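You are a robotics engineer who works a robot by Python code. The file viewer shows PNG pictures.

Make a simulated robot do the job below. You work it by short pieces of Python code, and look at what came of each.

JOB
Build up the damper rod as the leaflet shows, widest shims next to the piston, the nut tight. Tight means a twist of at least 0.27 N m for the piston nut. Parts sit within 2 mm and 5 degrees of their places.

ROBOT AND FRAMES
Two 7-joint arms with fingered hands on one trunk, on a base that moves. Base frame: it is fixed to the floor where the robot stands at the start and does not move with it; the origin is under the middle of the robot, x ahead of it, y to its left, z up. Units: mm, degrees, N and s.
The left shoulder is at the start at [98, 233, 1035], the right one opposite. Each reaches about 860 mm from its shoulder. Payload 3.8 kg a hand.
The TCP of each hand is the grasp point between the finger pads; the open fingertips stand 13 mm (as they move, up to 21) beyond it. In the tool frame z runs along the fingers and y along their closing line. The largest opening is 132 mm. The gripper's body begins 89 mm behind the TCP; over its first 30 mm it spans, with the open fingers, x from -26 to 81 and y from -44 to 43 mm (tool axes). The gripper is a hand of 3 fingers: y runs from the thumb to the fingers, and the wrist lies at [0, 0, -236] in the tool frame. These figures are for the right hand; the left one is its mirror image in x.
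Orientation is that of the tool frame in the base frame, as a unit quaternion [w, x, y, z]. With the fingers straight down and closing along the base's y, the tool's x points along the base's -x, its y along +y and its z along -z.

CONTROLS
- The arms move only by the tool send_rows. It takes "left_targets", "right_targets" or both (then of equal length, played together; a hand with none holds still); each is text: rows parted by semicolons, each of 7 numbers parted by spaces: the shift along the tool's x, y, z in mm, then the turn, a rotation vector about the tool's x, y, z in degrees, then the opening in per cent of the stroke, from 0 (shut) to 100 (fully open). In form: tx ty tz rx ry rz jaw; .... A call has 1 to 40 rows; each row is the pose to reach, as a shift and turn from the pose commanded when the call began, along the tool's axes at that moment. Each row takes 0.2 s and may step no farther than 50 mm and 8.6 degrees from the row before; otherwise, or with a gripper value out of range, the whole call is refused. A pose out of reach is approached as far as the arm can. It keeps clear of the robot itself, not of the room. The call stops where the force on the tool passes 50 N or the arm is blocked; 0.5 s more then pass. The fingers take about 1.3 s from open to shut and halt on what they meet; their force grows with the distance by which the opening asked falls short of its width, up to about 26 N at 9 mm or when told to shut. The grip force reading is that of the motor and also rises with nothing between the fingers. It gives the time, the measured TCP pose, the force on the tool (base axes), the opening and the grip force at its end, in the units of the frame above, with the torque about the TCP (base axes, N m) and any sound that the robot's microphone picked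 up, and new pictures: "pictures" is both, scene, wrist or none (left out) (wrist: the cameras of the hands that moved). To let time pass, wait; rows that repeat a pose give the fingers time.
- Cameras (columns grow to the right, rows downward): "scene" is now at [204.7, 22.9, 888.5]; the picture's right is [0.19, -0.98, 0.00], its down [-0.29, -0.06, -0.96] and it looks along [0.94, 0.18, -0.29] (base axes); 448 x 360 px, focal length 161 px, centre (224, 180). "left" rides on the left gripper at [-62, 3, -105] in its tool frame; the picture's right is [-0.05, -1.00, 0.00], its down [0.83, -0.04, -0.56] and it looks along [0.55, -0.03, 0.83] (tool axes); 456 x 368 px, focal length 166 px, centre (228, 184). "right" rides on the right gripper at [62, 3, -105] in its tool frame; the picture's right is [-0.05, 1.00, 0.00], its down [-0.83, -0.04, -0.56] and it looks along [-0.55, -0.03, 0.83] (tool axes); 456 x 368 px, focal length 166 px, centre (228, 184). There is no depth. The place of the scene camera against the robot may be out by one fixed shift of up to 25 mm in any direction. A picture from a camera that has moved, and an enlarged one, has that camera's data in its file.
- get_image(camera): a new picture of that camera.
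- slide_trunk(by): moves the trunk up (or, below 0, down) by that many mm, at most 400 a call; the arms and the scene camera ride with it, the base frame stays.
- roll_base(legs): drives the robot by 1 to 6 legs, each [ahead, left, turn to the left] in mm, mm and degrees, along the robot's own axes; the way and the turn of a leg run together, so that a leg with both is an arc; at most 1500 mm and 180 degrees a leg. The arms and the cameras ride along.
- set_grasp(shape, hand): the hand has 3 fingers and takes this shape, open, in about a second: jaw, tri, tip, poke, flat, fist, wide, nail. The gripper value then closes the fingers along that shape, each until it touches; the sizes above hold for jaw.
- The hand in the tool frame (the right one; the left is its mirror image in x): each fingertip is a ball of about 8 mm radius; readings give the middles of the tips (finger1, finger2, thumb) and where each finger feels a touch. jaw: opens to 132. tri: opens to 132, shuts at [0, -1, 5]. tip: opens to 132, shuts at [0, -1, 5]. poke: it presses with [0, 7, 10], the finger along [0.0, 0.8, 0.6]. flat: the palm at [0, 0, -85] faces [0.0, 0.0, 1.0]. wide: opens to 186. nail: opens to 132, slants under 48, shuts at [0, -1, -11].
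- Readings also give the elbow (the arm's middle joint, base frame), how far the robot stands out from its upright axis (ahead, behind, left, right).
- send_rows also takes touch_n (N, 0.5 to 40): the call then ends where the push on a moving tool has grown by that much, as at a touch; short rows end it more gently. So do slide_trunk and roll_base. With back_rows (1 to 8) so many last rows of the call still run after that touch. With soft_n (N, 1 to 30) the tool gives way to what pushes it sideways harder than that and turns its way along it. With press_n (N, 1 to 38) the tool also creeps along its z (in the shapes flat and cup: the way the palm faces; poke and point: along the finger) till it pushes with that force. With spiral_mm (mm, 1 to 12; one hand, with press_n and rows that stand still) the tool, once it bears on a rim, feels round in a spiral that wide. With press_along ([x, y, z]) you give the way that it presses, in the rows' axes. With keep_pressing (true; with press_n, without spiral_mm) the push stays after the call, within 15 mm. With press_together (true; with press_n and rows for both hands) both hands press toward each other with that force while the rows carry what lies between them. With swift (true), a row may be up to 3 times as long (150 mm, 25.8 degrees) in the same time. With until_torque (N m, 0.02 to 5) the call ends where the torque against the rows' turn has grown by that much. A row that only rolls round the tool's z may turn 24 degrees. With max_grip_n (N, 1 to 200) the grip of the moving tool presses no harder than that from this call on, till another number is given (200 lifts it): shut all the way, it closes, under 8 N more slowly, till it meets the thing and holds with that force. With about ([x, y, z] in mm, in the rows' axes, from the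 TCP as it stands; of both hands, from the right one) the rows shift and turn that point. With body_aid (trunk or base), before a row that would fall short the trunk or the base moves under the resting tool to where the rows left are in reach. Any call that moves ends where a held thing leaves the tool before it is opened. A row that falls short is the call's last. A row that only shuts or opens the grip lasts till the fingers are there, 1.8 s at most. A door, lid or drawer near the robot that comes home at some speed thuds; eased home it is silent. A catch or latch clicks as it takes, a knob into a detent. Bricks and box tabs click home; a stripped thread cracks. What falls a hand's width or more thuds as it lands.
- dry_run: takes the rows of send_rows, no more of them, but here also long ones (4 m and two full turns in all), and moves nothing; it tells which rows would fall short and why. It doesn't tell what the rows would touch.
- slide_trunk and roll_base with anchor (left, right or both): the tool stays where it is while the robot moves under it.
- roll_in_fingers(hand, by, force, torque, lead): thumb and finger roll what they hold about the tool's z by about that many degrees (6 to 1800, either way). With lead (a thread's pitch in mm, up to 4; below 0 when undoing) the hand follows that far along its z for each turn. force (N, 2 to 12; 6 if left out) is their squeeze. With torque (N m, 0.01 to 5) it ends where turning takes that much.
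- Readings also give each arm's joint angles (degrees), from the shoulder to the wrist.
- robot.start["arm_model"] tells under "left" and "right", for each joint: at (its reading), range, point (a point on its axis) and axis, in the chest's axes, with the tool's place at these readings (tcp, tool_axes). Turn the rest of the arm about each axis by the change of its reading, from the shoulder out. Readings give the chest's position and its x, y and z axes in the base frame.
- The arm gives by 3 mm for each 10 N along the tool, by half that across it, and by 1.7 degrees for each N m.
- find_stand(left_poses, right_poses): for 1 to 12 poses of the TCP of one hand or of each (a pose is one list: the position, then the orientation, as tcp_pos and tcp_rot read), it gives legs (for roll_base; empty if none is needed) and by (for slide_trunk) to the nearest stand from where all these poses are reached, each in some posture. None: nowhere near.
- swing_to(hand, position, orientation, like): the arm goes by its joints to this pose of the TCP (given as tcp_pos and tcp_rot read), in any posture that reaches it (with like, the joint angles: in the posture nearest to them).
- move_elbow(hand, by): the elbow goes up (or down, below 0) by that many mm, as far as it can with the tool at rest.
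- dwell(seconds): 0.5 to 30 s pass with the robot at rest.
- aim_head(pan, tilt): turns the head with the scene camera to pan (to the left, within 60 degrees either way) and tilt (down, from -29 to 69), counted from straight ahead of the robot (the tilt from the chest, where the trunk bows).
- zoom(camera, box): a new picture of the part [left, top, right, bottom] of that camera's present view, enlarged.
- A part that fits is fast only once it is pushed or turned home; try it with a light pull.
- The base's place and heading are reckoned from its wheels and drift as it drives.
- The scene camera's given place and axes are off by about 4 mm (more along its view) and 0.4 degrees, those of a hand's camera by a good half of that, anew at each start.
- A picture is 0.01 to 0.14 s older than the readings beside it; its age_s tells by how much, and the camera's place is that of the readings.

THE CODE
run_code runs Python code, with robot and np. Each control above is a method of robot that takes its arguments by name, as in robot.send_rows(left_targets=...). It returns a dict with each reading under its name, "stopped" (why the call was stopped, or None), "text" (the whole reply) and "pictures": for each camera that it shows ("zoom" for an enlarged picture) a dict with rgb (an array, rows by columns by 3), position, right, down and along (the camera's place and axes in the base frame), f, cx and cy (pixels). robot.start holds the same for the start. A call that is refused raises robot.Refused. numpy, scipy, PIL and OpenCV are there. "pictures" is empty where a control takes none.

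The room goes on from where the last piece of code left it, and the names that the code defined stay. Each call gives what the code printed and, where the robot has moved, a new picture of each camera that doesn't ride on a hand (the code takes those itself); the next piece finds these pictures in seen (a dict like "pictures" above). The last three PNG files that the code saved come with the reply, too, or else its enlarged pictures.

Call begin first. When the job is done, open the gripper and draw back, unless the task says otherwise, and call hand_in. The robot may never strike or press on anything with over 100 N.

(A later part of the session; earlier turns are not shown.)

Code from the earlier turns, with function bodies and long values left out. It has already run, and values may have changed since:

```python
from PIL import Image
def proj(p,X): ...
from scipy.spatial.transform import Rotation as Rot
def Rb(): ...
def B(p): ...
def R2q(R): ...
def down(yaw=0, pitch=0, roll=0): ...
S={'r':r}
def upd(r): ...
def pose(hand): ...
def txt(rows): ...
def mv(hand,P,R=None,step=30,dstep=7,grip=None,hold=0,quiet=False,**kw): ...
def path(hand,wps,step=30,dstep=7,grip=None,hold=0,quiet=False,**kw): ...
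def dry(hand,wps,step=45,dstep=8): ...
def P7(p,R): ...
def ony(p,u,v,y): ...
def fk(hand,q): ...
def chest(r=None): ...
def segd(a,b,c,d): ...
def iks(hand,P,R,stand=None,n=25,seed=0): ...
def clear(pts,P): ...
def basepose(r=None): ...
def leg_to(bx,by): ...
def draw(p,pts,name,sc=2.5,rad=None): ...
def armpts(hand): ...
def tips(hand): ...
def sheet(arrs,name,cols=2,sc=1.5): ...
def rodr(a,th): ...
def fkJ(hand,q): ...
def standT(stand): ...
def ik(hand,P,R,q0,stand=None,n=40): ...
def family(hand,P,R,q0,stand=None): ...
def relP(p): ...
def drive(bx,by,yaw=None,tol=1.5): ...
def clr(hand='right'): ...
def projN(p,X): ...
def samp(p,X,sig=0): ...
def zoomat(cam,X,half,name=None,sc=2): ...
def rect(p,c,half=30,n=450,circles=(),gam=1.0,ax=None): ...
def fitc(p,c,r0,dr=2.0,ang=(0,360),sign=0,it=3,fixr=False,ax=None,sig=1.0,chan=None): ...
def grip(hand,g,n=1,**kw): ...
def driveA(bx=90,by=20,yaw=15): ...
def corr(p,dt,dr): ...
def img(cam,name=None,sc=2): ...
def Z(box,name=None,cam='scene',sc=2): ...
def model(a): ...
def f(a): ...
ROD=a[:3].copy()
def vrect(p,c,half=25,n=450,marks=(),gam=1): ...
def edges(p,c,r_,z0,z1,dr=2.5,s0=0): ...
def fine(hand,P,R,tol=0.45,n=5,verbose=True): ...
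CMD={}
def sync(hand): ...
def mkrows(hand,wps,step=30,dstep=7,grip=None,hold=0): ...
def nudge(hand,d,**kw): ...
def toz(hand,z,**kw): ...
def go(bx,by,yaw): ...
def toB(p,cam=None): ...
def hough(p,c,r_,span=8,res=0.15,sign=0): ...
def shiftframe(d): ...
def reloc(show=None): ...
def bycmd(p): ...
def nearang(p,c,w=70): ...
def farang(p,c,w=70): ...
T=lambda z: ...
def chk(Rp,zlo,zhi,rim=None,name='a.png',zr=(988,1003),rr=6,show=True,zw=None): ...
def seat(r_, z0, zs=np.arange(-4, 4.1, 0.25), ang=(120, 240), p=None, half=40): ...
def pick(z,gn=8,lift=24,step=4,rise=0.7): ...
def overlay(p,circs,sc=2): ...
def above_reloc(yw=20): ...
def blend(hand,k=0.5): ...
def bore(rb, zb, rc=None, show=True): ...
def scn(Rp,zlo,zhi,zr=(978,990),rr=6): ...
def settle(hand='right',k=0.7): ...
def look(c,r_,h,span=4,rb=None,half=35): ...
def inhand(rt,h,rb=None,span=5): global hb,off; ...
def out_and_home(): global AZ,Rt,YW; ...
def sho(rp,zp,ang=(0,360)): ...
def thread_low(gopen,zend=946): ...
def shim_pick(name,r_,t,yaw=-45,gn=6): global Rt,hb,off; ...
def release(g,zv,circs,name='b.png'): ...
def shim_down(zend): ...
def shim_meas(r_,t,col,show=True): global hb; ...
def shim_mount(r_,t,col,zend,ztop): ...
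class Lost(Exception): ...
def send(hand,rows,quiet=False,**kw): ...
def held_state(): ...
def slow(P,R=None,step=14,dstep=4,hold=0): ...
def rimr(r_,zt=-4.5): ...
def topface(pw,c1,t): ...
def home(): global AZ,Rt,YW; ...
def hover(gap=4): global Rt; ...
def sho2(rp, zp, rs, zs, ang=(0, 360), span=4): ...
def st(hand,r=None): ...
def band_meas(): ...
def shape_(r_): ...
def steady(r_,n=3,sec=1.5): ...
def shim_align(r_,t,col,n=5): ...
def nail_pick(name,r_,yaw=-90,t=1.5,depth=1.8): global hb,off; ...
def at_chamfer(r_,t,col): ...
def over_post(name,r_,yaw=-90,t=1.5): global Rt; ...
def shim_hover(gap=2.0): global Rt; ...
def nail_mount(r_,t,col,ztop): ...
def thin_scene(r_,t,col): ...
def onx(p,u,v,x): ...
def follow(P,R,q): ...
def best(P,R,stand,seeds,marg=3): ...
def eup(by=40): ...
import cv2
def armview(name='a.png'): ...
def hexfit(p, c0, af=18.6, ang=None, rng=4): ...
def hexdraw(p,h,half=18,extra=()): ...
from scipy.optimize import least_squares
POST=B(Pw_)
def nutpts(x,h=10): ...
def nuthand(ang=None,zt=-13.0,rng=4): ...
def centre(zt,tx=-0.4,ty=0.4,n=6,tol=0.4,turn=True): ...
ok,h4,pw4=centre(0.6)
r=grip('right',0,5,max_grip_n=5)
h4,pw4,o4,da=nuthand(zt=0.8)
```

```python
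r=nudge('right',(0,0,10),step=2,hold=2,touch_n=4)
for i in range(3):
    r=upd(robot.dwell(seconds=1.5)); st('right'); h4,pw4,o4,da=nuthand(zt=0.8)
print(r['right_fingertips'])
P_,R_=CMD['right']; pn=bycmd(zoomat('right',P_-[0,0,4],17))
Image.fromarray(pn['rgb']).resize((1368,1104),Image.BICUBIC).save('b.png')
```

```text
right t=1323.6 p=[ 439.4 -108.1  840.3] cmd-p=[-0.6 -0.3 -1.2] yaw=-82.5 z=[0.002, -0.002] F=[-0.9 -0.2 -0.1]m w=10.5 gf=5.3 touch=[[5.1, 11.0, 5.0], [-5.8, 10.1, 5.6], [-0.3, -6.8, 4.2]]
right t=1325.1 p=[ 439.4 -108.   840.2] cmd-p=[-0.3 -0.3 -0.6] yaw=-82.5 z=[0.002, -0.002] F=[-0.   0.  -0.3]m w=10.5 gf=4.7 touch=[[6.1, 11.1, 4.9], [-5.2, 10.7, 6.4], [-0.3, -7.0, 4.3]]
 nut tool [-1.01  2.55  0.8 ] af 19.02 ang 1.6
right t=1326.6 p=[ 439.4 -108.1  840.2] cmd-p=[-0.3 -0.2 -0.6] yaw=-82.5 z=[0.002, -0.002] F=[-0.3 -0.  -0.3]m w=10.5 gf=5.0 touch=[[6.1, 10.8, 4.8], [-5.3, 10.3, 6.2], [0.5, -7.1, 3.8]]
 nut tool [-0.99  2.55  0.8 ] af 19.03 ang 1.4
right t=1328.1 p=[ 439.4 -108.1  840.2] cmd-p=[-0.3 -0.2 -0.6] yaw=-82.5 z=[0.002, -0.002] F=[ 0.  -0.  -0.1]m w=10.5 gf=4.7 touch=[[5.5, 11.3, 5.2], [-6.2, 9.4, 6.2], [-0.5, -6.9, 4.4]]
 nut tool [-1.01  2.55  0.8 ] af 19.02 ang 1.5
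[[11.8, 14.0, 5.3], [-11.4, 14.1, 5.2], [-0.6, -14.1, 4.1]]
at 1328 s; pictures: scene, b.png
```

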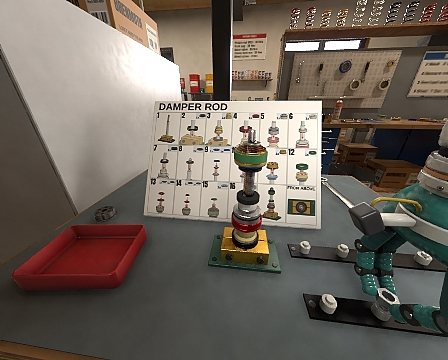

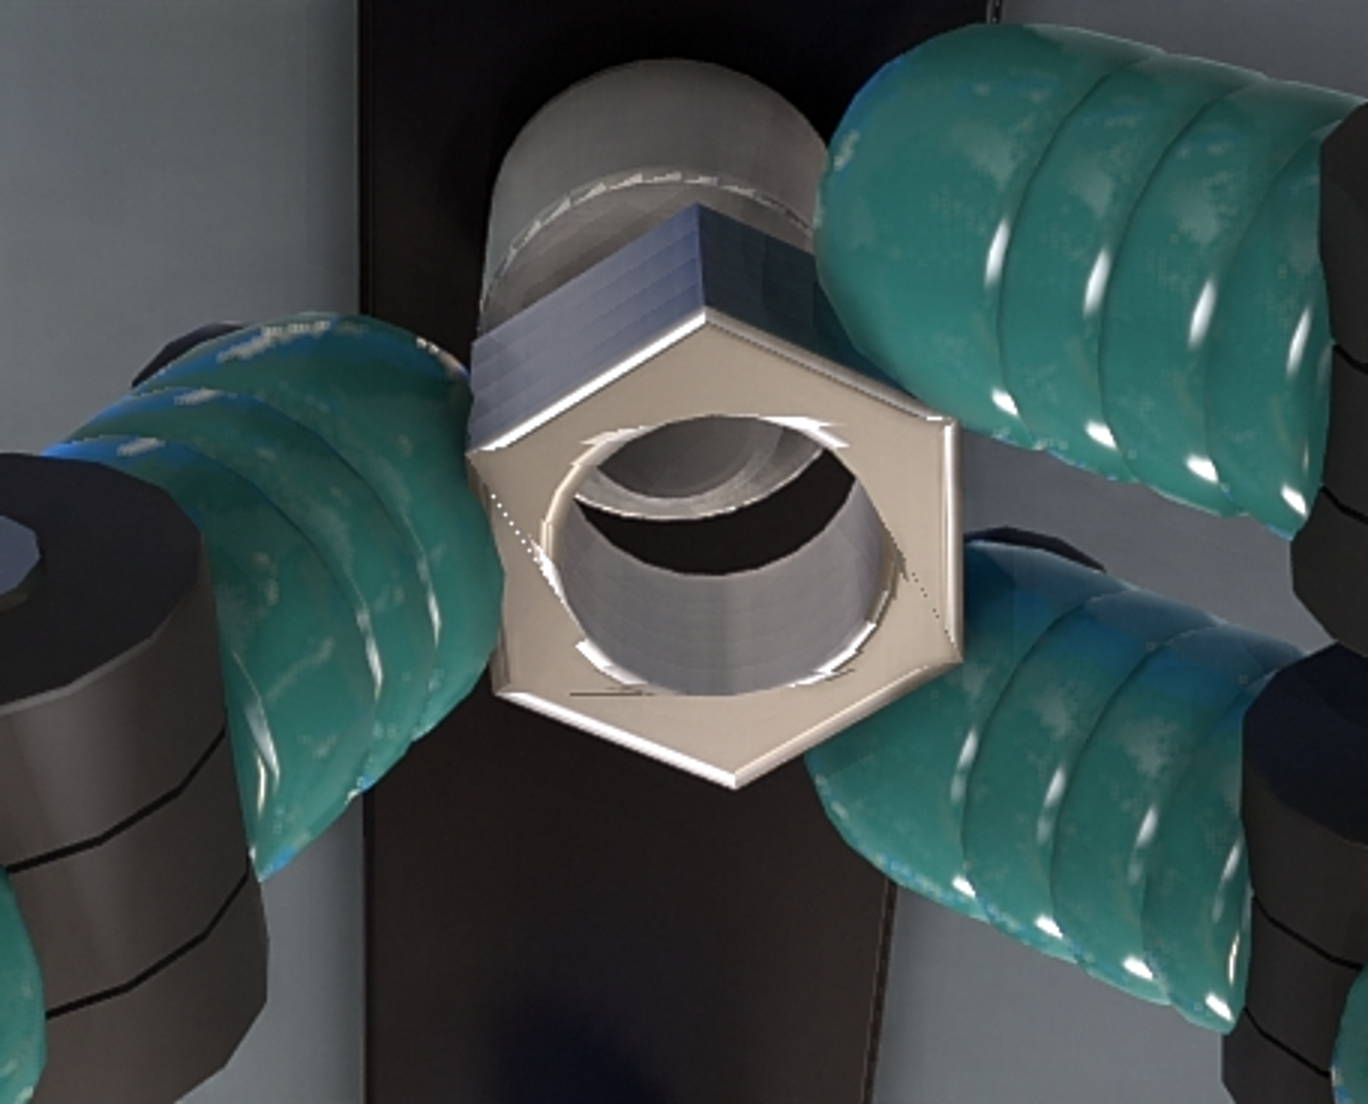

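```python
obs=np.array([[706,311],[466,456],[736,790],[698,202],[474,338],[963,662]])/3.
o=least_squares(lambda x: np.ravel([np.array(proj(pn,X))-obs[i] for i,X in enumerate(nutpts(x)[0])]),[0,0,0,0,0,0]); X,c_,Rn=nutpts(o.x); NB=R_.T@(c_+Rn@[0,0,10]-P_)
print(o.x,np.round(o.fun,1),'bottom',NB)
slow(np.r_[P_[:2],900]); slow((480,-50,1070),down(-60)); 
slow((490,-40,1075),down(40),dstep=6); slow((495,-30,1075),down(125),dstep=6,hold=1); st('right'); print(S['r']['right_joint angles'])
print([l for l in S['r']['text'].split('\n') if 'allow' in l])
h4,pw4,o4,da=nuthand(zt=0.8)
```

```text
[-0.9   2.63  0.59  1.23  0.49 -0.59] [-0.1 -0.2  0.4  0.2 -0.3 -0.2 -0.3 -0.6  0.3  0.4  0.   0.4] bottom [-0.82  2.41 10.59]
right t=1341.2 p=[ 497.9  -30.5 1074.4] cmd-p=[-1.7  0.3  0.4] yaw=125.2 z=[-0.002, 0.004] F=[0.3 0.1 1.2] w=10.8 gf=5.3 touch=[[5.6, 11.2, 5.9], [-6.2, 10.1, 4.7], [-0.6, -8.6, 4.2]]
[96.4, 65.2, -68.1, 109.8, 105.3, -94.7, -131.9]
["right joints allow a turn about the tool's z of: [310.0, -40.0]"]
 nut tool [-0.55  2.35  0.8 ] af 18.64 ang 0.2
at 1341 s; pictures: scene, 1802_zoom.png
```

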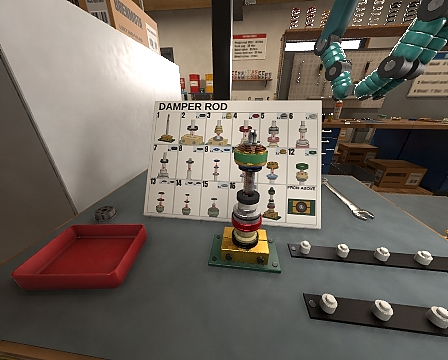

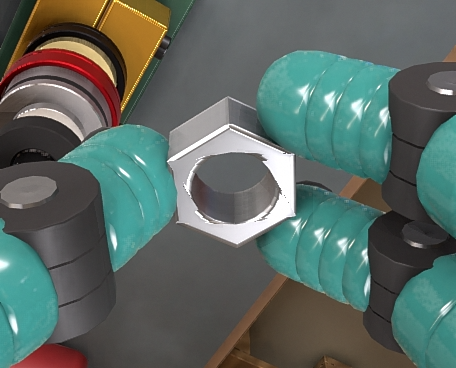

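```python
Rt=down(119); off=np.array([NB[0],NB[1],0])
slow(T(1070),Rt,step=10,hold=2); settle(); settle()
r=mv('right',T(1062),Rt,step=5,hold=3,touch_n=2.5); settle(k=0.5)
P_,R_=CMD['right']; pw=bycmd(zoomat('right',ROD,22)); c=fitc(pw,hough(pw,ROD,4.45,5),4.45,0.5,ang=nearang(pw,ROD,120)); print(c, 'nut',P_+R_@NB)
pz=zoomat('scene',ROD+[0,0,12],32); v,el=vrect(pz,ROD+[0,0,12],27)
sheet([rect(pw,ROD,15,circles=[c[:2]]),v],'a.png',2,1.3)
```

```text
right t=1346.1 p=[ 516.4   76.3 1061.8] cmd-p=[ 0.3 -2.2  0.2] yaw=118.8 z=[0.0, 0.0] F=[ 0.1 -0.1 -0.1]m w=10.8 gf=5.2 touch=[[6.6, 10.5, 4.9], [-6.0, 9.9, 5.1], [0.1, -8.0, 4.2]]
(array([ 513.27,   71.86, 1027.02]), np.float64(4.37), 0.75) nut [ 514.03   75.1  1051.37]
at 1347 s; pictures: scene, a.png
```

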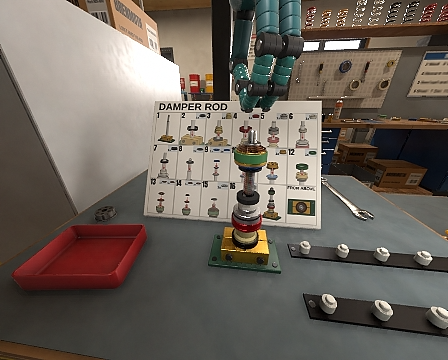

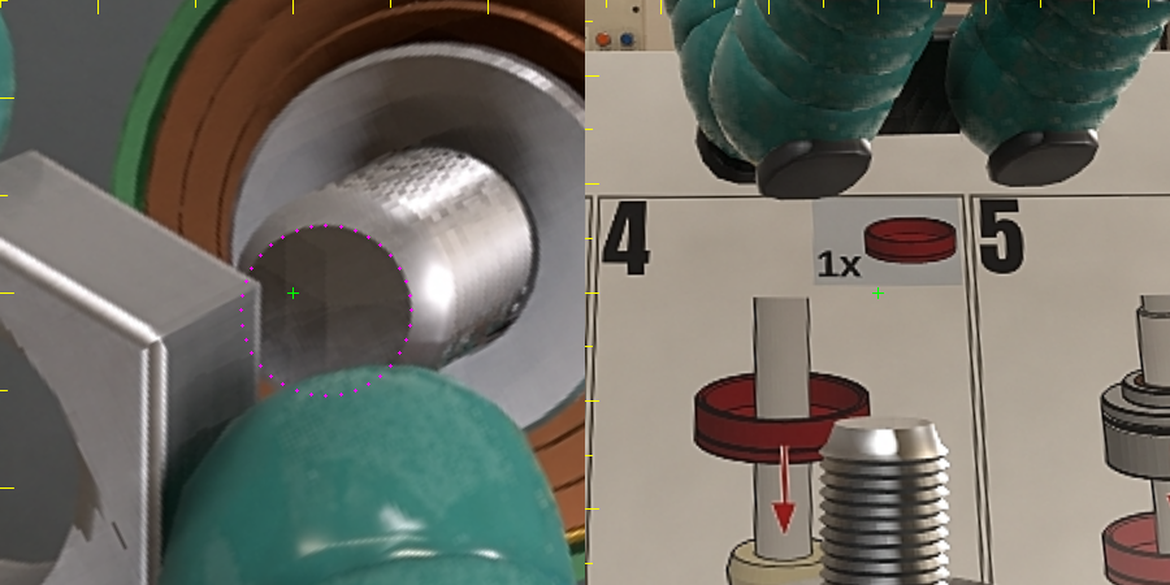

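```python
r=nudge('right',(-1.0,-2.4,-18),step=4,hold=3,touch_n=2.5)
P_,R_=CMD['right']; pw=bycmd(zoomat('right',P_-[0,0,10],22))
pz=zoomat('scene',ROD+[0,0,6],25); v,el=vrect(pz,ROD+[0,0,6],20)
def drawc(p,items,sc=2):
    im=cv2.resize(p['rgb'],None,fx=sc,fy=sc,interpolation=cv2.INTER_CUBIC)
    for cc,r_,col in items:
        for t in np.radians(np.arange(0,360,10)):
            u,v=proj(p,np.r_[cc[:2]+r_*np.array([np.cos(t),np.sin(t)]),cc[2]]); cv2.circle(im,(int(sc*u),int(sc*v)),1,col,-1)
    return im
nb=P_+R_@NB
Image.fromarray(drawc(pw,[(nb,6.27,(0,255,0)),(np.r_[nb[:2],ROD[2]],4.46,(255,0,255)),(np.r_[nb[:2],1010.4],12,(255,255,0))])).save('b.png')
Image.fromarray(v).resize((900,900),Image.BICUBIC).save('a.png'); print(nb)
```

```text
right t=1348.4 p=[ 516.    73.4 1044.2] cmd-p=[-0.5 -0.3 -0.2] yaw=118.8 z=[0.002, 0.001] F=[-0.1  0.3 -0.6]m w=10.8 gf=5.3 touch=[[5.9, 10.9, 4.9], [-6.4, 9.6, 4.9], [-0.6, -7.8, 3.7]]
[ 513.24   72.81 1033.46]
at 1348 s; pictures: scene, b.png, a.png
```

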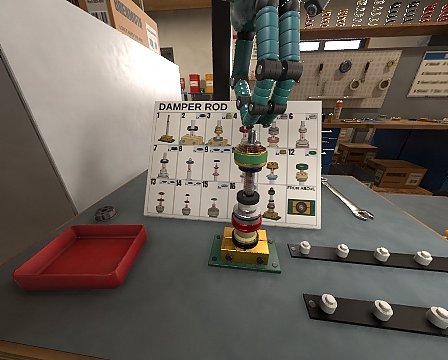

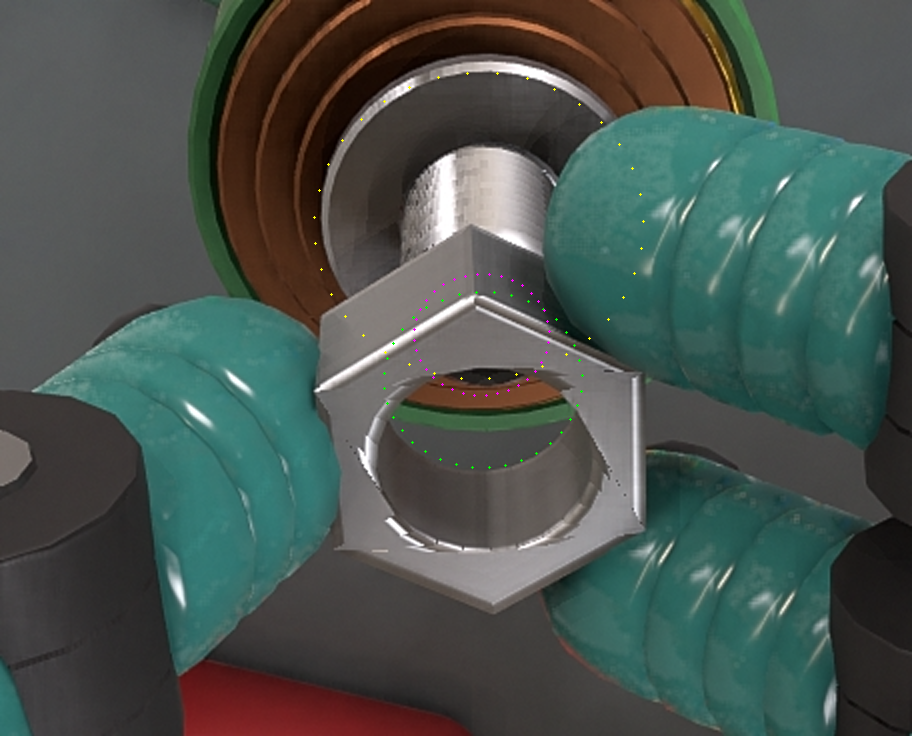

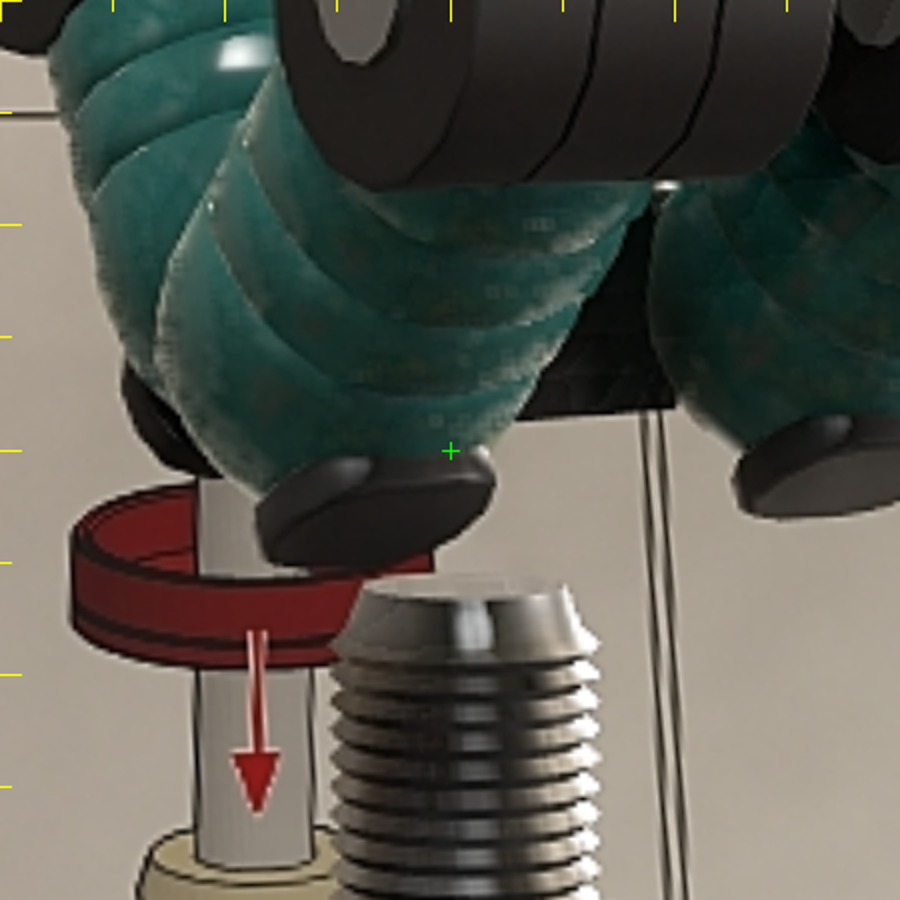

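```python
NB=np.array([0.1,2.4,8.9])
r=nudge('right',R_@[0,0.3,0]+[0,0,-7],step=2,hold=2,touch_n=2.5)
r=nudge('right',(0,0,-5.5),step=0.8,hold=2,touch_n=2)
def views(zc=1024,half=20):
    P_,R_=CMD['right']; pw=bycmd(zoomat('right',P_-[0,0,6],22))
    pz=zoomat('scene',np.r_[ROD[:2],zc],half*1.25); v,el=vrect(pz,np.r_[ROD[:2],zc],half)
    sheet([v,pw['rgb']],'a.png',2,1.5); return pw,pz
pw,pz=views(1028)
```

```text
right t=1349.8 p=[ 516.1   72.4 1036.1] cmd-p=[-0.6  0.7  1. ] yaw=118.8 z=[0.002, 0.001] F=[-0.   0.   0.1]m w=10.8 gf=4.6 touch=[[5.3, 10.6, 4.4], [-6.1, 10.7, 5.0], [0.7, -7.8, 4.4]]
right t=1352.0 p=[ 516.8   73.6 1031.8] cmd-p=[-1.1 -0.8 -0.6] yaw=118.8 z=[0.002, 0.001] F=[-0.2 -0.2  0.2]m w=9.9 gf=2.9 touch=[[6.3, 11.1, 5.2], [-6.0, 10.1, 5.8], [0.0, -8.4, 5.5]]
at 1352 s; pictures: scene, a.png
```

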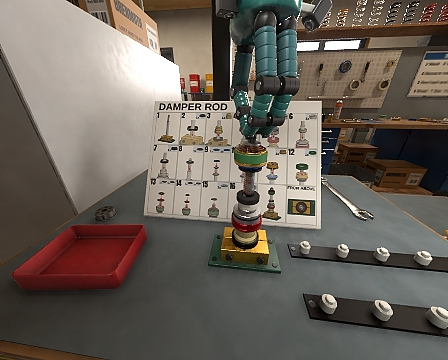

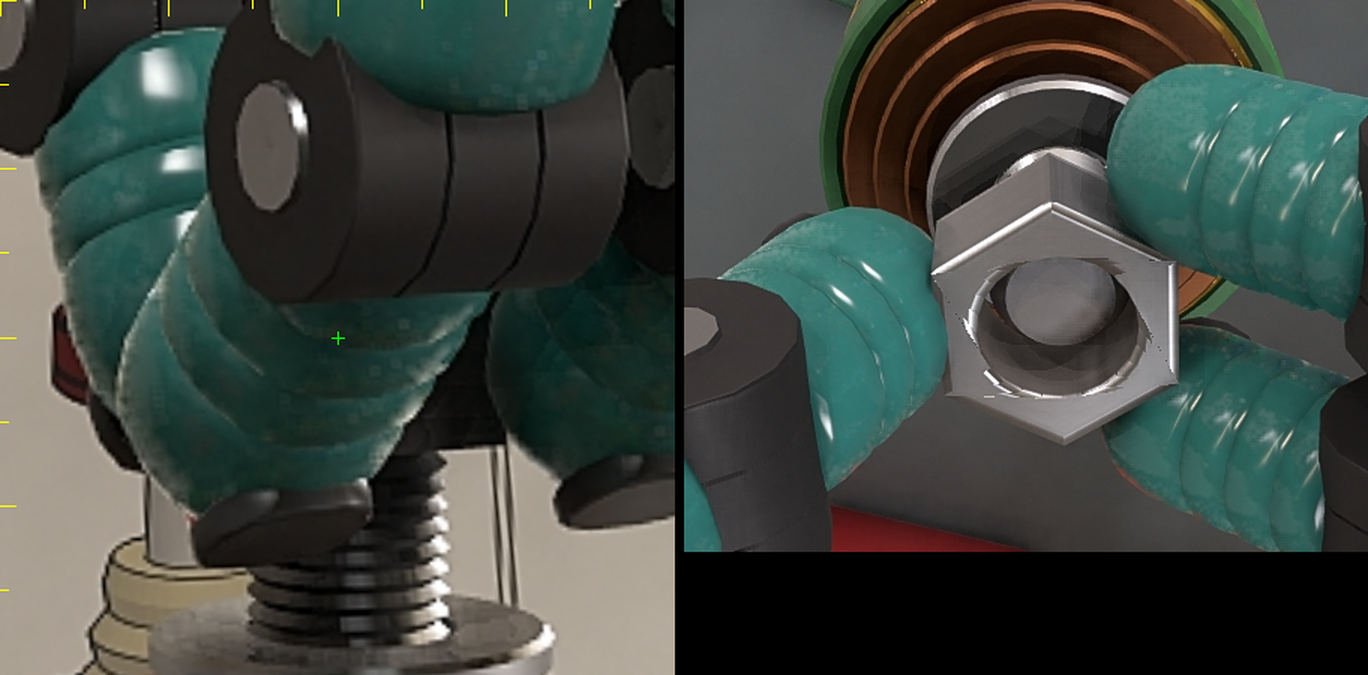

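```python
r=send('right',[[0,0,0,0,0,0,0]]*8,press_n=2.5); print(r['right_fingertips'],r['right_ft_torque'])
pw,pz=views(1025); h4,pw4,o4,da=nuthand(zt=0.8)
```

```text
right t=1354.0 p=[ 516.1   72.7 1023.9] cmd-p=[0.1 0.4 0. ] yaw=118.9 z=[0.0, 0.0] F=[ 0.1 -0.1 -0.1]m w=9.9 gf=3.5 touch=[[6.2, 10.8, 5.1], [-7.2, 11.9, 10.0], [0.3, -6.9, 5.0]]
[[11.8, 14.0, 5.3], [-11.9, 13.1, 5.1], [-0.2, -14.6, 5.9]] [0.02, -0.01, 0.01]
 nut tool [-0.21  2.56  0.8 ] af 18.79 ang -0.1
at 1354 s; pictures: scene, a.png
```

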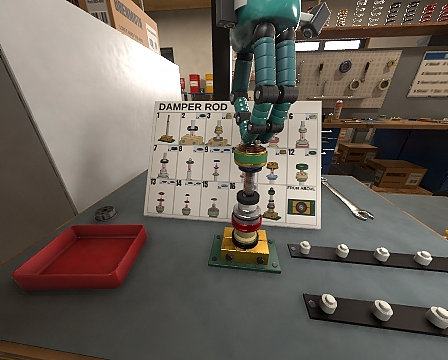

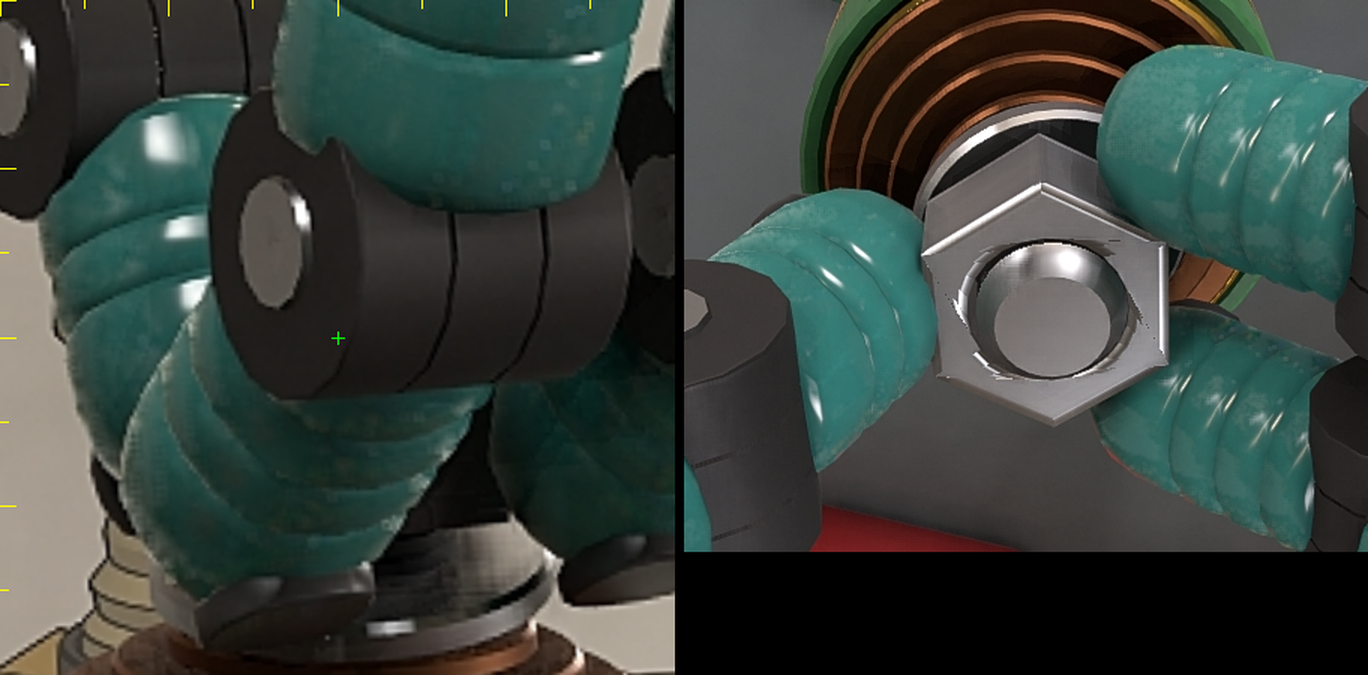

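```python
r=send('right',[[0,0,0,0,0,0,0]]*6,press_n=2); print(r['right_fingertips'],r['right_ft_torque'])
pw,pz=views(1020)
```

```text
right t=1355.5 p=[ 516.3   72.7 1024. ] cmd-p=[-0.1  0.4  0. ] yaw=118.8 z=[0.0, 0.0] F=[-0.7 -0.1  1.8]m w=10.0 gf=5.3 touch=[[6.0, 10.4, 4.7], [-6.2, 9.6, 8.0], [0.2, -6.7, 3.1]]
[[11.8, 14.0, 5.3], [-11.9, 13.1, 5.1], [0.1, -14.8, 4.9]] [0.05, 0.0, 0.0]
at 1356 s; pictures: scene, a.png
```

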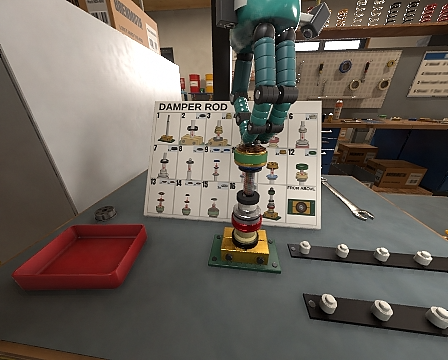

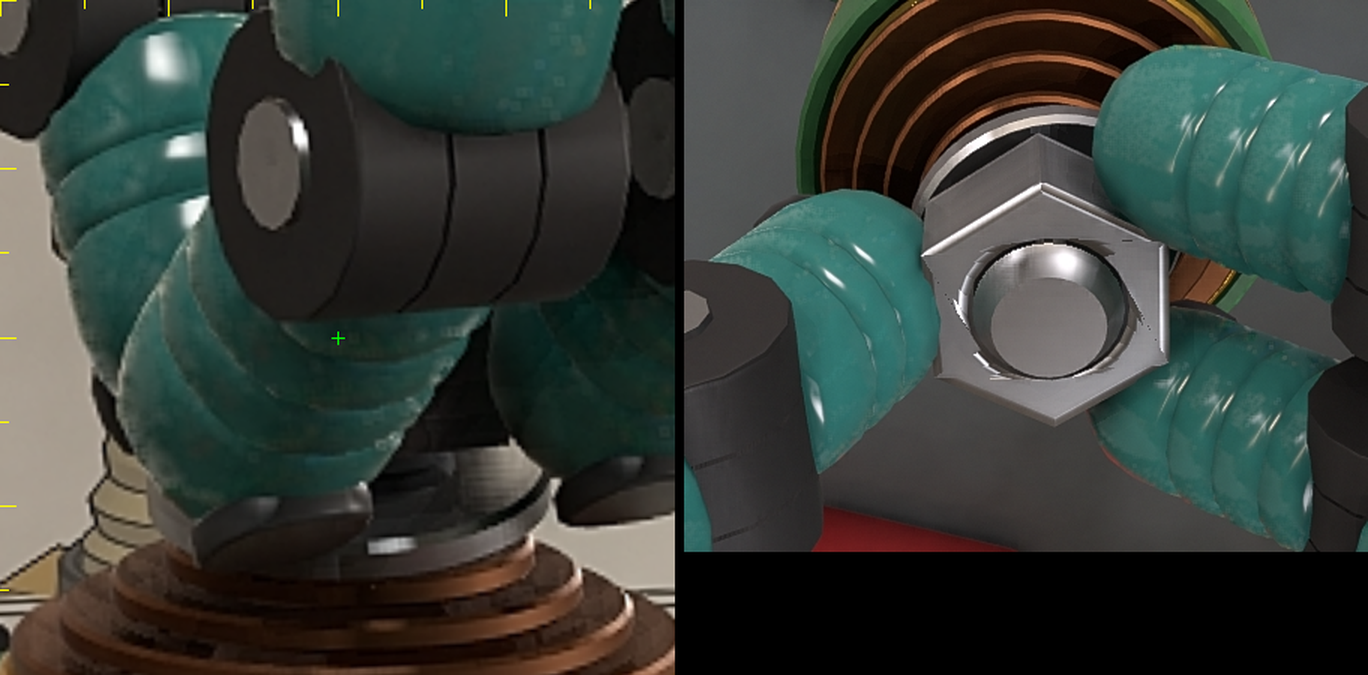

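```python
def twist(deg,c=(0.1,2.4),step=8,g=0,lead=0,**kw):
    n=int(np.ceil(abs(deg)/step)); c=np.r_[c,0]; rows=[]
    for i in range(1,n+1):
        a=deg*i/n; s_=c-Rot.from_euler('z',a,degrees=True).apply(c); rows.append([s_[0],s_[1],lead*a/360,0,0,a,g])
    return rows
r=send('right',twist(150),press_n=2,until_torque=0.15); print(r['right_fingertips'],r['right_ft_torque'])
pw,pz=views(1020)
```

```text
right t=1359.8 p=[ 512.7   70.4 1022.6] cmd-p=[ 0.2 -0.7  0. ] yaw=-31.3 z=[0.003, 0.002] F=[0.2 0.1 2.1] w=9.8 gf=4.8 touch=[[6.4, 10.8, 5.1], [-6.0, 9.8, 4.7], [0.3, -6.9, 4.8]]
[[11.8, 14.0, 5.3], [-11.9, 13.1, 5.1], [0.1, -14.8, 4.9]] [-0.03, -0.03, 0.02]
at 1360 s; pictures: scene, a.png
```

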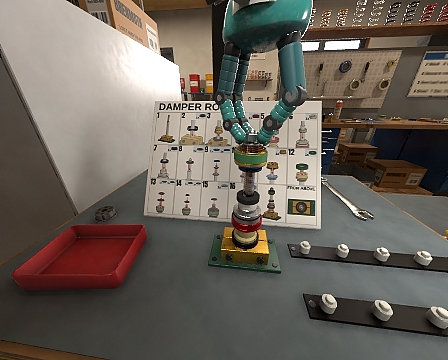

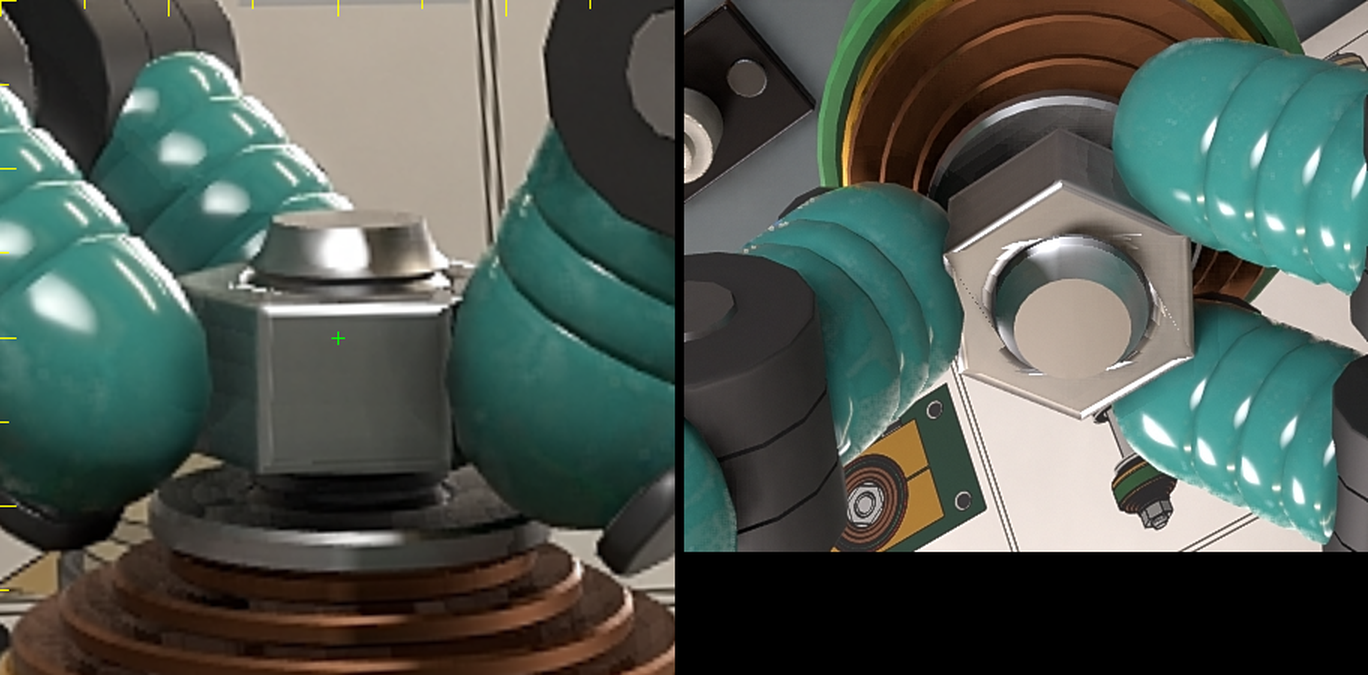

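```python
r=send('right',twist(120),press_n=1.5,until_torque=0.15); print(r['right_fingertips'],r['right_ft_torque'])
r=grip('right',22,4)
r=nudge('right',(0,0,3),step=2,hold=2,quiet=True)
pw,pz=views(1020); h4,pw4,o4,da=nuthand(zt=2.5)
```

```text
right t=1363.2 p=[ 513.4   74.3 1022.6] cmd-p=[-0.6 -0.4  0. ] yaw=-151.4 z=[0.001, 0.002] F=[ 0.   1.2 -0.2] w=10.0 gf=5.0 touch=[[5.8, 10.9, 4.6], [-6.4, 9.9, 6.0], [0.0, -7.0, 4.8]]
[[11.8, 14.0, 5.3], [-11.9, 12.4, 6.1], [0.1, -14.8, 4.9]] [0.02, 0.0, 0.04]
right t=1365.0 p=[ 513.4   74.2 1022.6] cmd-p=[-0.5 -0.3  0. ] yaw=-151.3 z=[0.004, -0.001] F=[ 0.2 -0.1  0.3]m w=29.2 gf=0.1 touch=None
 nut tool [-0.36  2.45  2.5 ] af 17.72 ang 1.6
at 1366 s; pictures: scene, a.png
```

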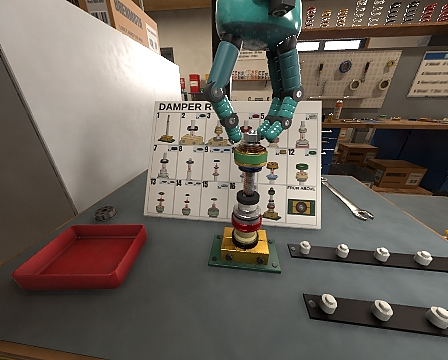

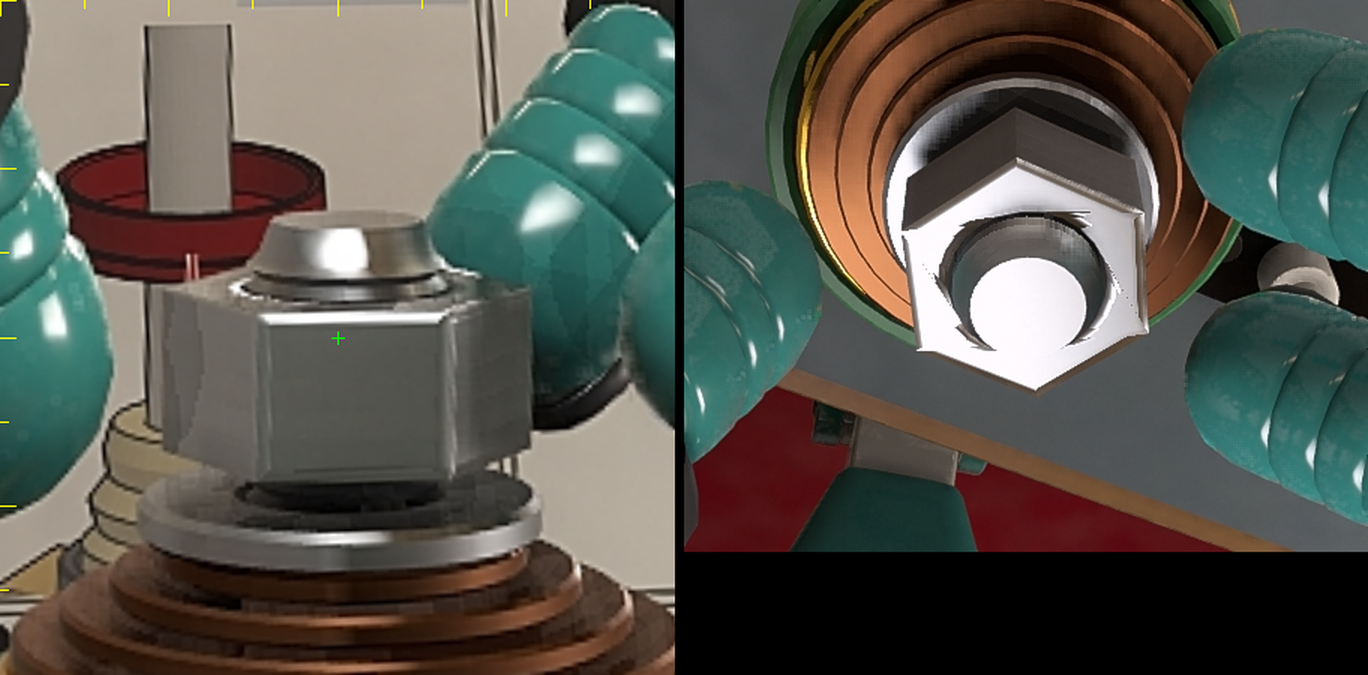

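```python
def axis_in_tool():
    # rod tip face, seen by the wrist camera, in the tool frame (its height taken from its size)
    P_,R_=CMD['right']; pw=bycmd(zoomat('right',np.r_[(P_+R_@[0,2,0])[:2],1027],16))
    c=fitc(pw,hough(pw,np.r_[(P_+R_@[0,2,0])[:2],1027],4.45,3),4.45,0.4); o=R_.T@(c[0]-P_); print(' tip in tool',o,c[1:]); return o,c,pw
r=send('right',twist(-300,g=22)+[twist(-300,g=22)[-1]]*2); settle(k=0.5)
o,c,pw=axis_in_tool(); h4,pw4,o4,da=nuthand(zt=2.5)
sheet([rect(pw,c[0],14,circles=[c[:2]]),hexdraw(pw4,h4)],'a.png',2,1)
```

```text
right t=1374.0 p=[ 516.2   74.5 1025.3] cmd-p=[-0.4 -1.   0. ] yaw=148.7 z=[-0.004, 0.005] F=[ 0.1  0.5 -0.4]m w=29.2 gf=0.0 touch=None
 tip in tool [-0.36  3.18 -1.8 ] (np.float64(4.49), 0.82)
 nut tool [-0.12  2.99  2.49] af 18.5 ang 1.4
at 1375 s; pictures: scene, a.png
```

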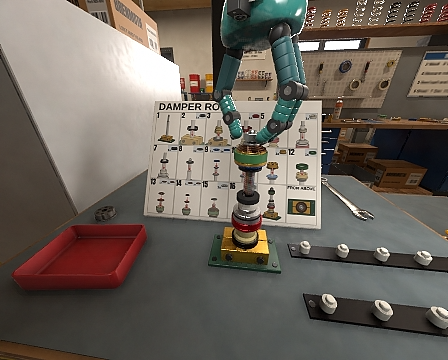

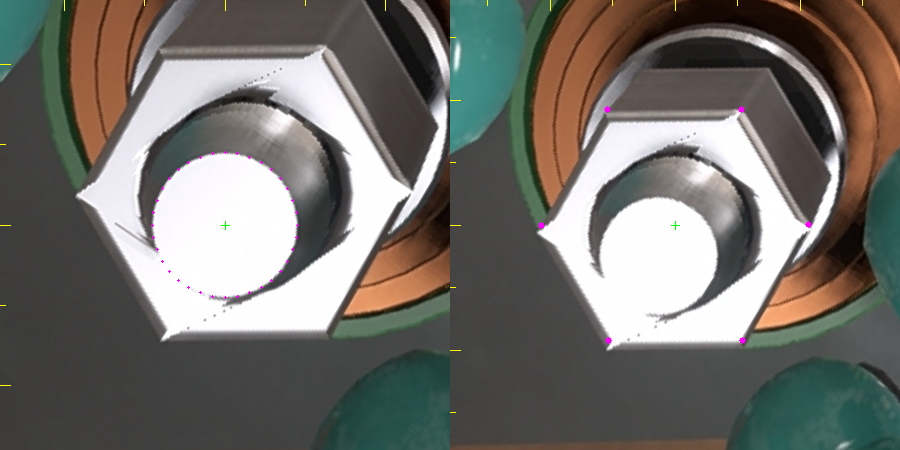

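```python
P_,R_=CMD['right']; nudge('right',R_@[0,0.7,0],hold=2,quiet=True)
r=grip('right',13,2,max_grip_n=7,quiet=True); r=grip('right',0,4,max_grip_n=7); print(r['right_fingertips'],r['right_ft_torque'])
r=send('right',twist(300,lead=1.25),until_torque=0.12); print(r['right_fingertips'],r['right_ft_torque'])
r=grip('right',22,4,quiet=True)
pw,pz=views(1020); o,c,pw=axis_in_tool()
```

```text
right t=1378.3 p=[ 514.9   74.1 1023.5] cmd-p=[-0.4 -0.6  1.7] yaw=148.7 z=[-0.002, 0.003] F=[0.8 0.4 0.4]m w=9.9 gf=7.0 touch=[[7.3, 12.7, 6.0], [-6.0, 8.8, 5.8], [0.8, -6.7, 4.1]]
[[11.8, 15.5, 5.9], [-12.4, 11.9, 4.5], [-0.2, -13.2, 3.9]] [-0.02, 0.0, 0.04]
right t=1386.3 p=[ 512.6   73.6 1023.8] cmd-p=[-0.5 -0.3  0.4] yaw=-151.5 z=[0.0, 0.0] F=[-0.3  2.3  0.9] w=11.1 gf=6.8 touch=[[6.4, 10.0, 3.6], [-7.5, 9.9, 9.3], [-0.1, -8.4, 3.9]]
[[11.9, 14.4, 3.9], [-12.4, 11.9, 4.5], [-0.2, -13.2, 3.9]] [0.03, 0.0, 0.04]
 tip in tool [ 0.6   1.54 -3.13] (np.float64(4.49), 0.76)
at 1388 s; pictures: scene, a.png
```

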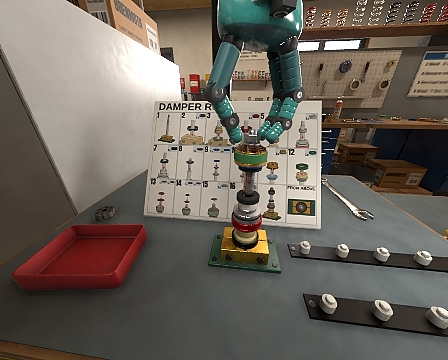

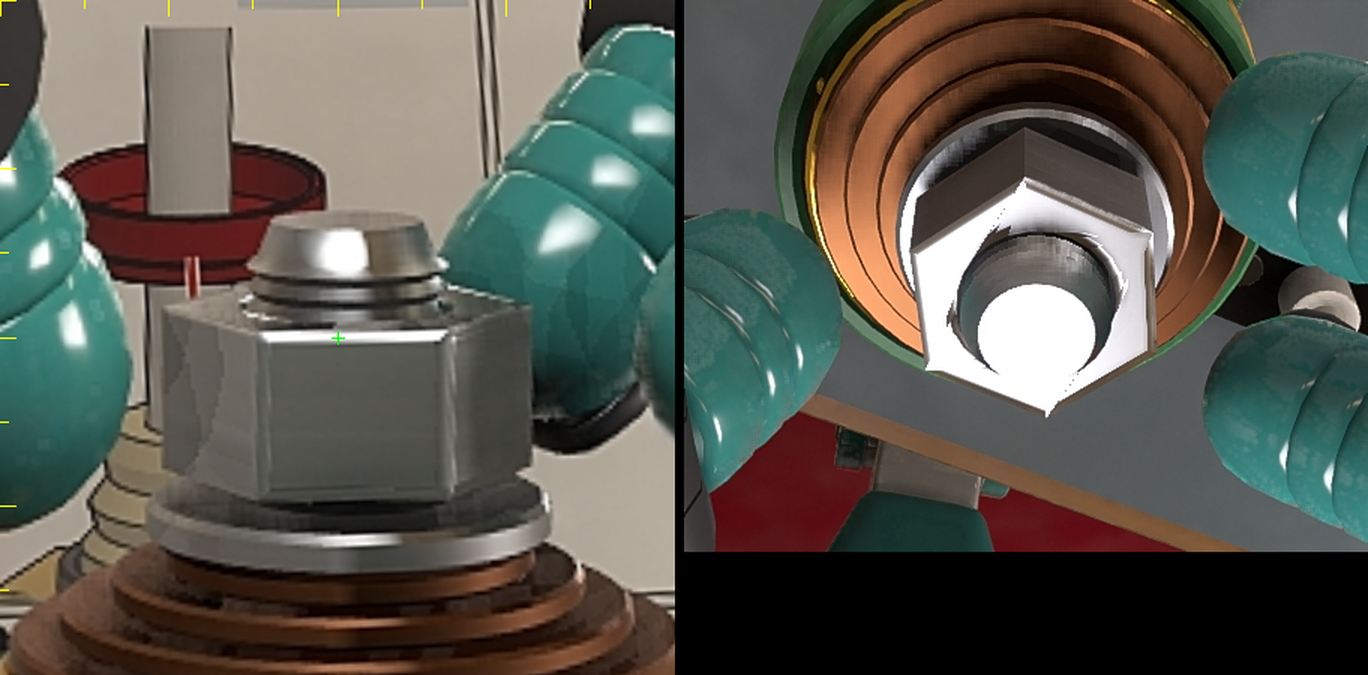

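```python
def recentre(tz=-3.3,n=3):
    for i in range(n):
        o,c,pw=axis_in_tool(); P_,R_=CMD['right']; e=o-[0.0,2.3,tz]
        if c[2]<0.55 or abs(c[1]-4.47)>0.15: print('poor fit'); return False
        if np.abs(e[:2]).max()<0.55 and abs(e[2])<0.9: return True
        if i<n-1: nudge('right',R_@e*(0.9 if i==0 else 0.6),hold=3,quiet=True)
    return np.abs(e[:2]).max()<0.9
def back(deg):
    rows=twist(-deg,g=22); r=send('right',rows+[rows[-1]]*2,quiet=True); settle(k=0.5)
back(300); ok=recentre(-2.8); print(ok); st('right')
if ok:
    r=grip('right',13,2,max_grip_n=7,quiet=True); r=grip('right',0,4,max_grip_n=7); print(r['right_fingertips'],r['right_ft_torque'])
    r=send('right',twist(300,lead=1.25),until_torque=0.12); print(r['right_fingertips'],r['right_ft_torque'])
    r=grip('right',22,4,quiet=True)
pw,pz=views(1020)
```

```text
tip in tool [ 0.73  0.84 -4.35] (np.float64(4.47), 0.77)
 tip in tool [ 0.2   2.85 -2.94] (np.float64(4.46), 0.78)
 tip in tool [ 0.1   2.86 -2.88] (np.float64(4.46), 0.77)
True
right t=1398.4 p=[ 515.4   74.1 1024.1] cmd-p=[-0.2 -0.4  0. ] yaw=148.8 z=[-0.001, 0.007] F=[-0.   0.1  0.4]m w=29.6 gf=0.2 touch=None
right t=1401.1 p=[ 515.5   74.2 1023.6] cmd-p=[-0.2 -0.3  0.5] yaw=148.8 z=[-0.001, 0.007] F=[0.1 0.1 0.3]m w=13.2 gf=7.0 touch=[[6.1, 10.9, 4.4], [-5.4, 10.1, 5.6], [0.3, -7.4, 4.7]]
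[[12.4, 14.2, 5.1], [-11.8, 14.0, 4.8], [0.0, -13.9, 4.1]] [0.01, 0.03, 0.05]
right t=1409.1 p=[ 513.6   73.4 1024. ] cmd-p=[-0.7  0.5 -1.1] yaw=-151.2 z=[0.001, 0.004] F=[-1.9 -1.5  0.9] w=12.7 gf=6.5 touch=[[5.7, 11.0, 5.1], [-6.5, 11.1, 7.6], [-0.6, -7.2, 4.1]]
[[12.4, 14.2, 5.1], [-12.0, 12.8, 4.8], [0.0, -13.9, 4.1]] [0.05, 0.07, 0.01]
at 1411 s; pictures: scene, a.png
```

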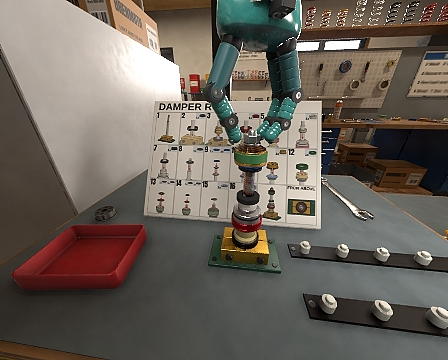

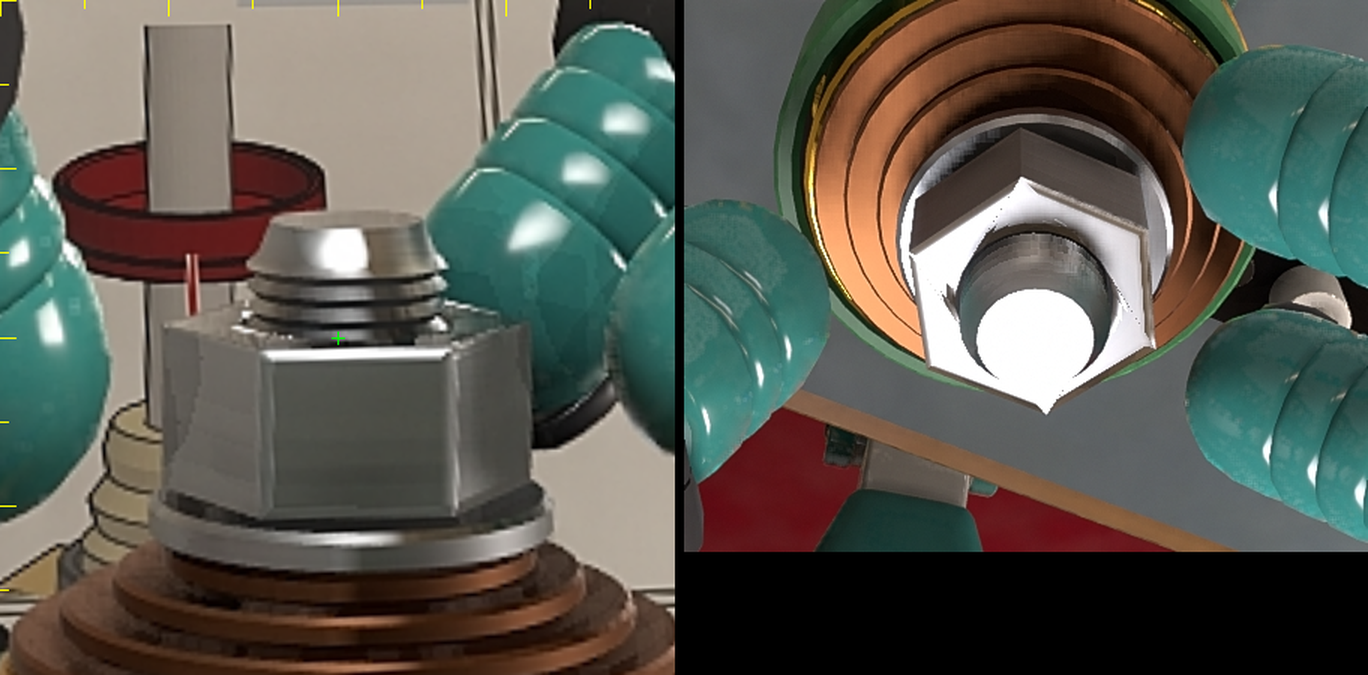

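```python
back(240); ok=recentre(-3.8); print(ok); st('right')
def tq(n=6):
    v=[];f=[]
    for i in range(n):
        r=upd(robot.dwell(seconds=0.5)); v.append(Rb().T@np.array(r['right_ft_torque'])); f.append(Rb().T@np.array(r['right_mean force']))
    v=np.array(v); f=np.mean(f,0); P_,R_=pose('right'); arm=-(R_@np.array([0,2.3,5]))/1000
    print(' torque',np.round(v.mean(0),3),'+-',np.round(v.std(0)[2]/np.sqrt(n),3),'about the rod',round(v.mean(0)[2]+np.cross(arm,f)[2],3),'F',np.round(f,1)); return v.mean(0)[2]
if ok:
    t00=tq()
    r=grip('right',13,2,max_grip_n=7,quiet=True); r=grip('right',0,4,max_grip_n=7,quiet=True); r=grip('right',0,3,max_grip_n=14); print(r['right_fingertips'])
    r=send('right',twist(200,step=5,lead=1.25),until_torque=0.12); print(r['right_fingertips'],r['right_ft_torque']); tq()
pw,pz=views(1020)
```

```text
tip in tool [ 0.26  2.63 -3.4 ] (np.float64(4.41), 0.94)
True
right t=1417.8 p=[ 515.9   72.1 1023.7] cmd-p=[ 0.3 -0.1 -0.1] yaw=88.7 z=[0.001, 0.006] F=[ 0.2 -0.6  0.4]m w=29.2 gf=0.2 touch=None
 torque [ 0.   -0.01  0.  ] +- 0.008 about the rod 0.002 F [-0.1  0.   0.1]
right t=1424.3 p=[ 516.1   72.  1023.5] cmd-p=[-0.  0.  0.] yaw=88.7 z=[0.001, 0.006] F=[ 0.1 -0.5 -0.1]m w=11.6 gf=10.2 touch=[[6.4, 10.9, 4.3], [-5.2, 10.5, 4.7], [0.6, -6.7, 4.2]]
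[[12.3, 13.1, 5.5], [-12.5, 13.4, 5.2], [0.2, -13.4, 3.7]]
right t=1432.7 p=[ 511.7   72.9 1023.2] cmd-p=[-0.3 -0.2 -0.4] yaw=-111.1 z=[-0.002, 0.004] F=[-0.1  2.7  0.4] w=11.0 gf=14.1 touch=[[7.5, 11.2, 6.2], [-6.5, 10.1, 3.9], [0.9, -6.4, 3.8]]
[[12.5, 11.1, 5.6], [-12.2, 12.6, 3.9], [0.3, -13.2, 4.2]] [-0.03, -0.05, 0.02]
 torque [ 0.04 -0.04  0.03] +- 0.007 about the rod 0.02 F [0.1 2.5 0.1]
at 1436 s; pictures: scene, a.png
```

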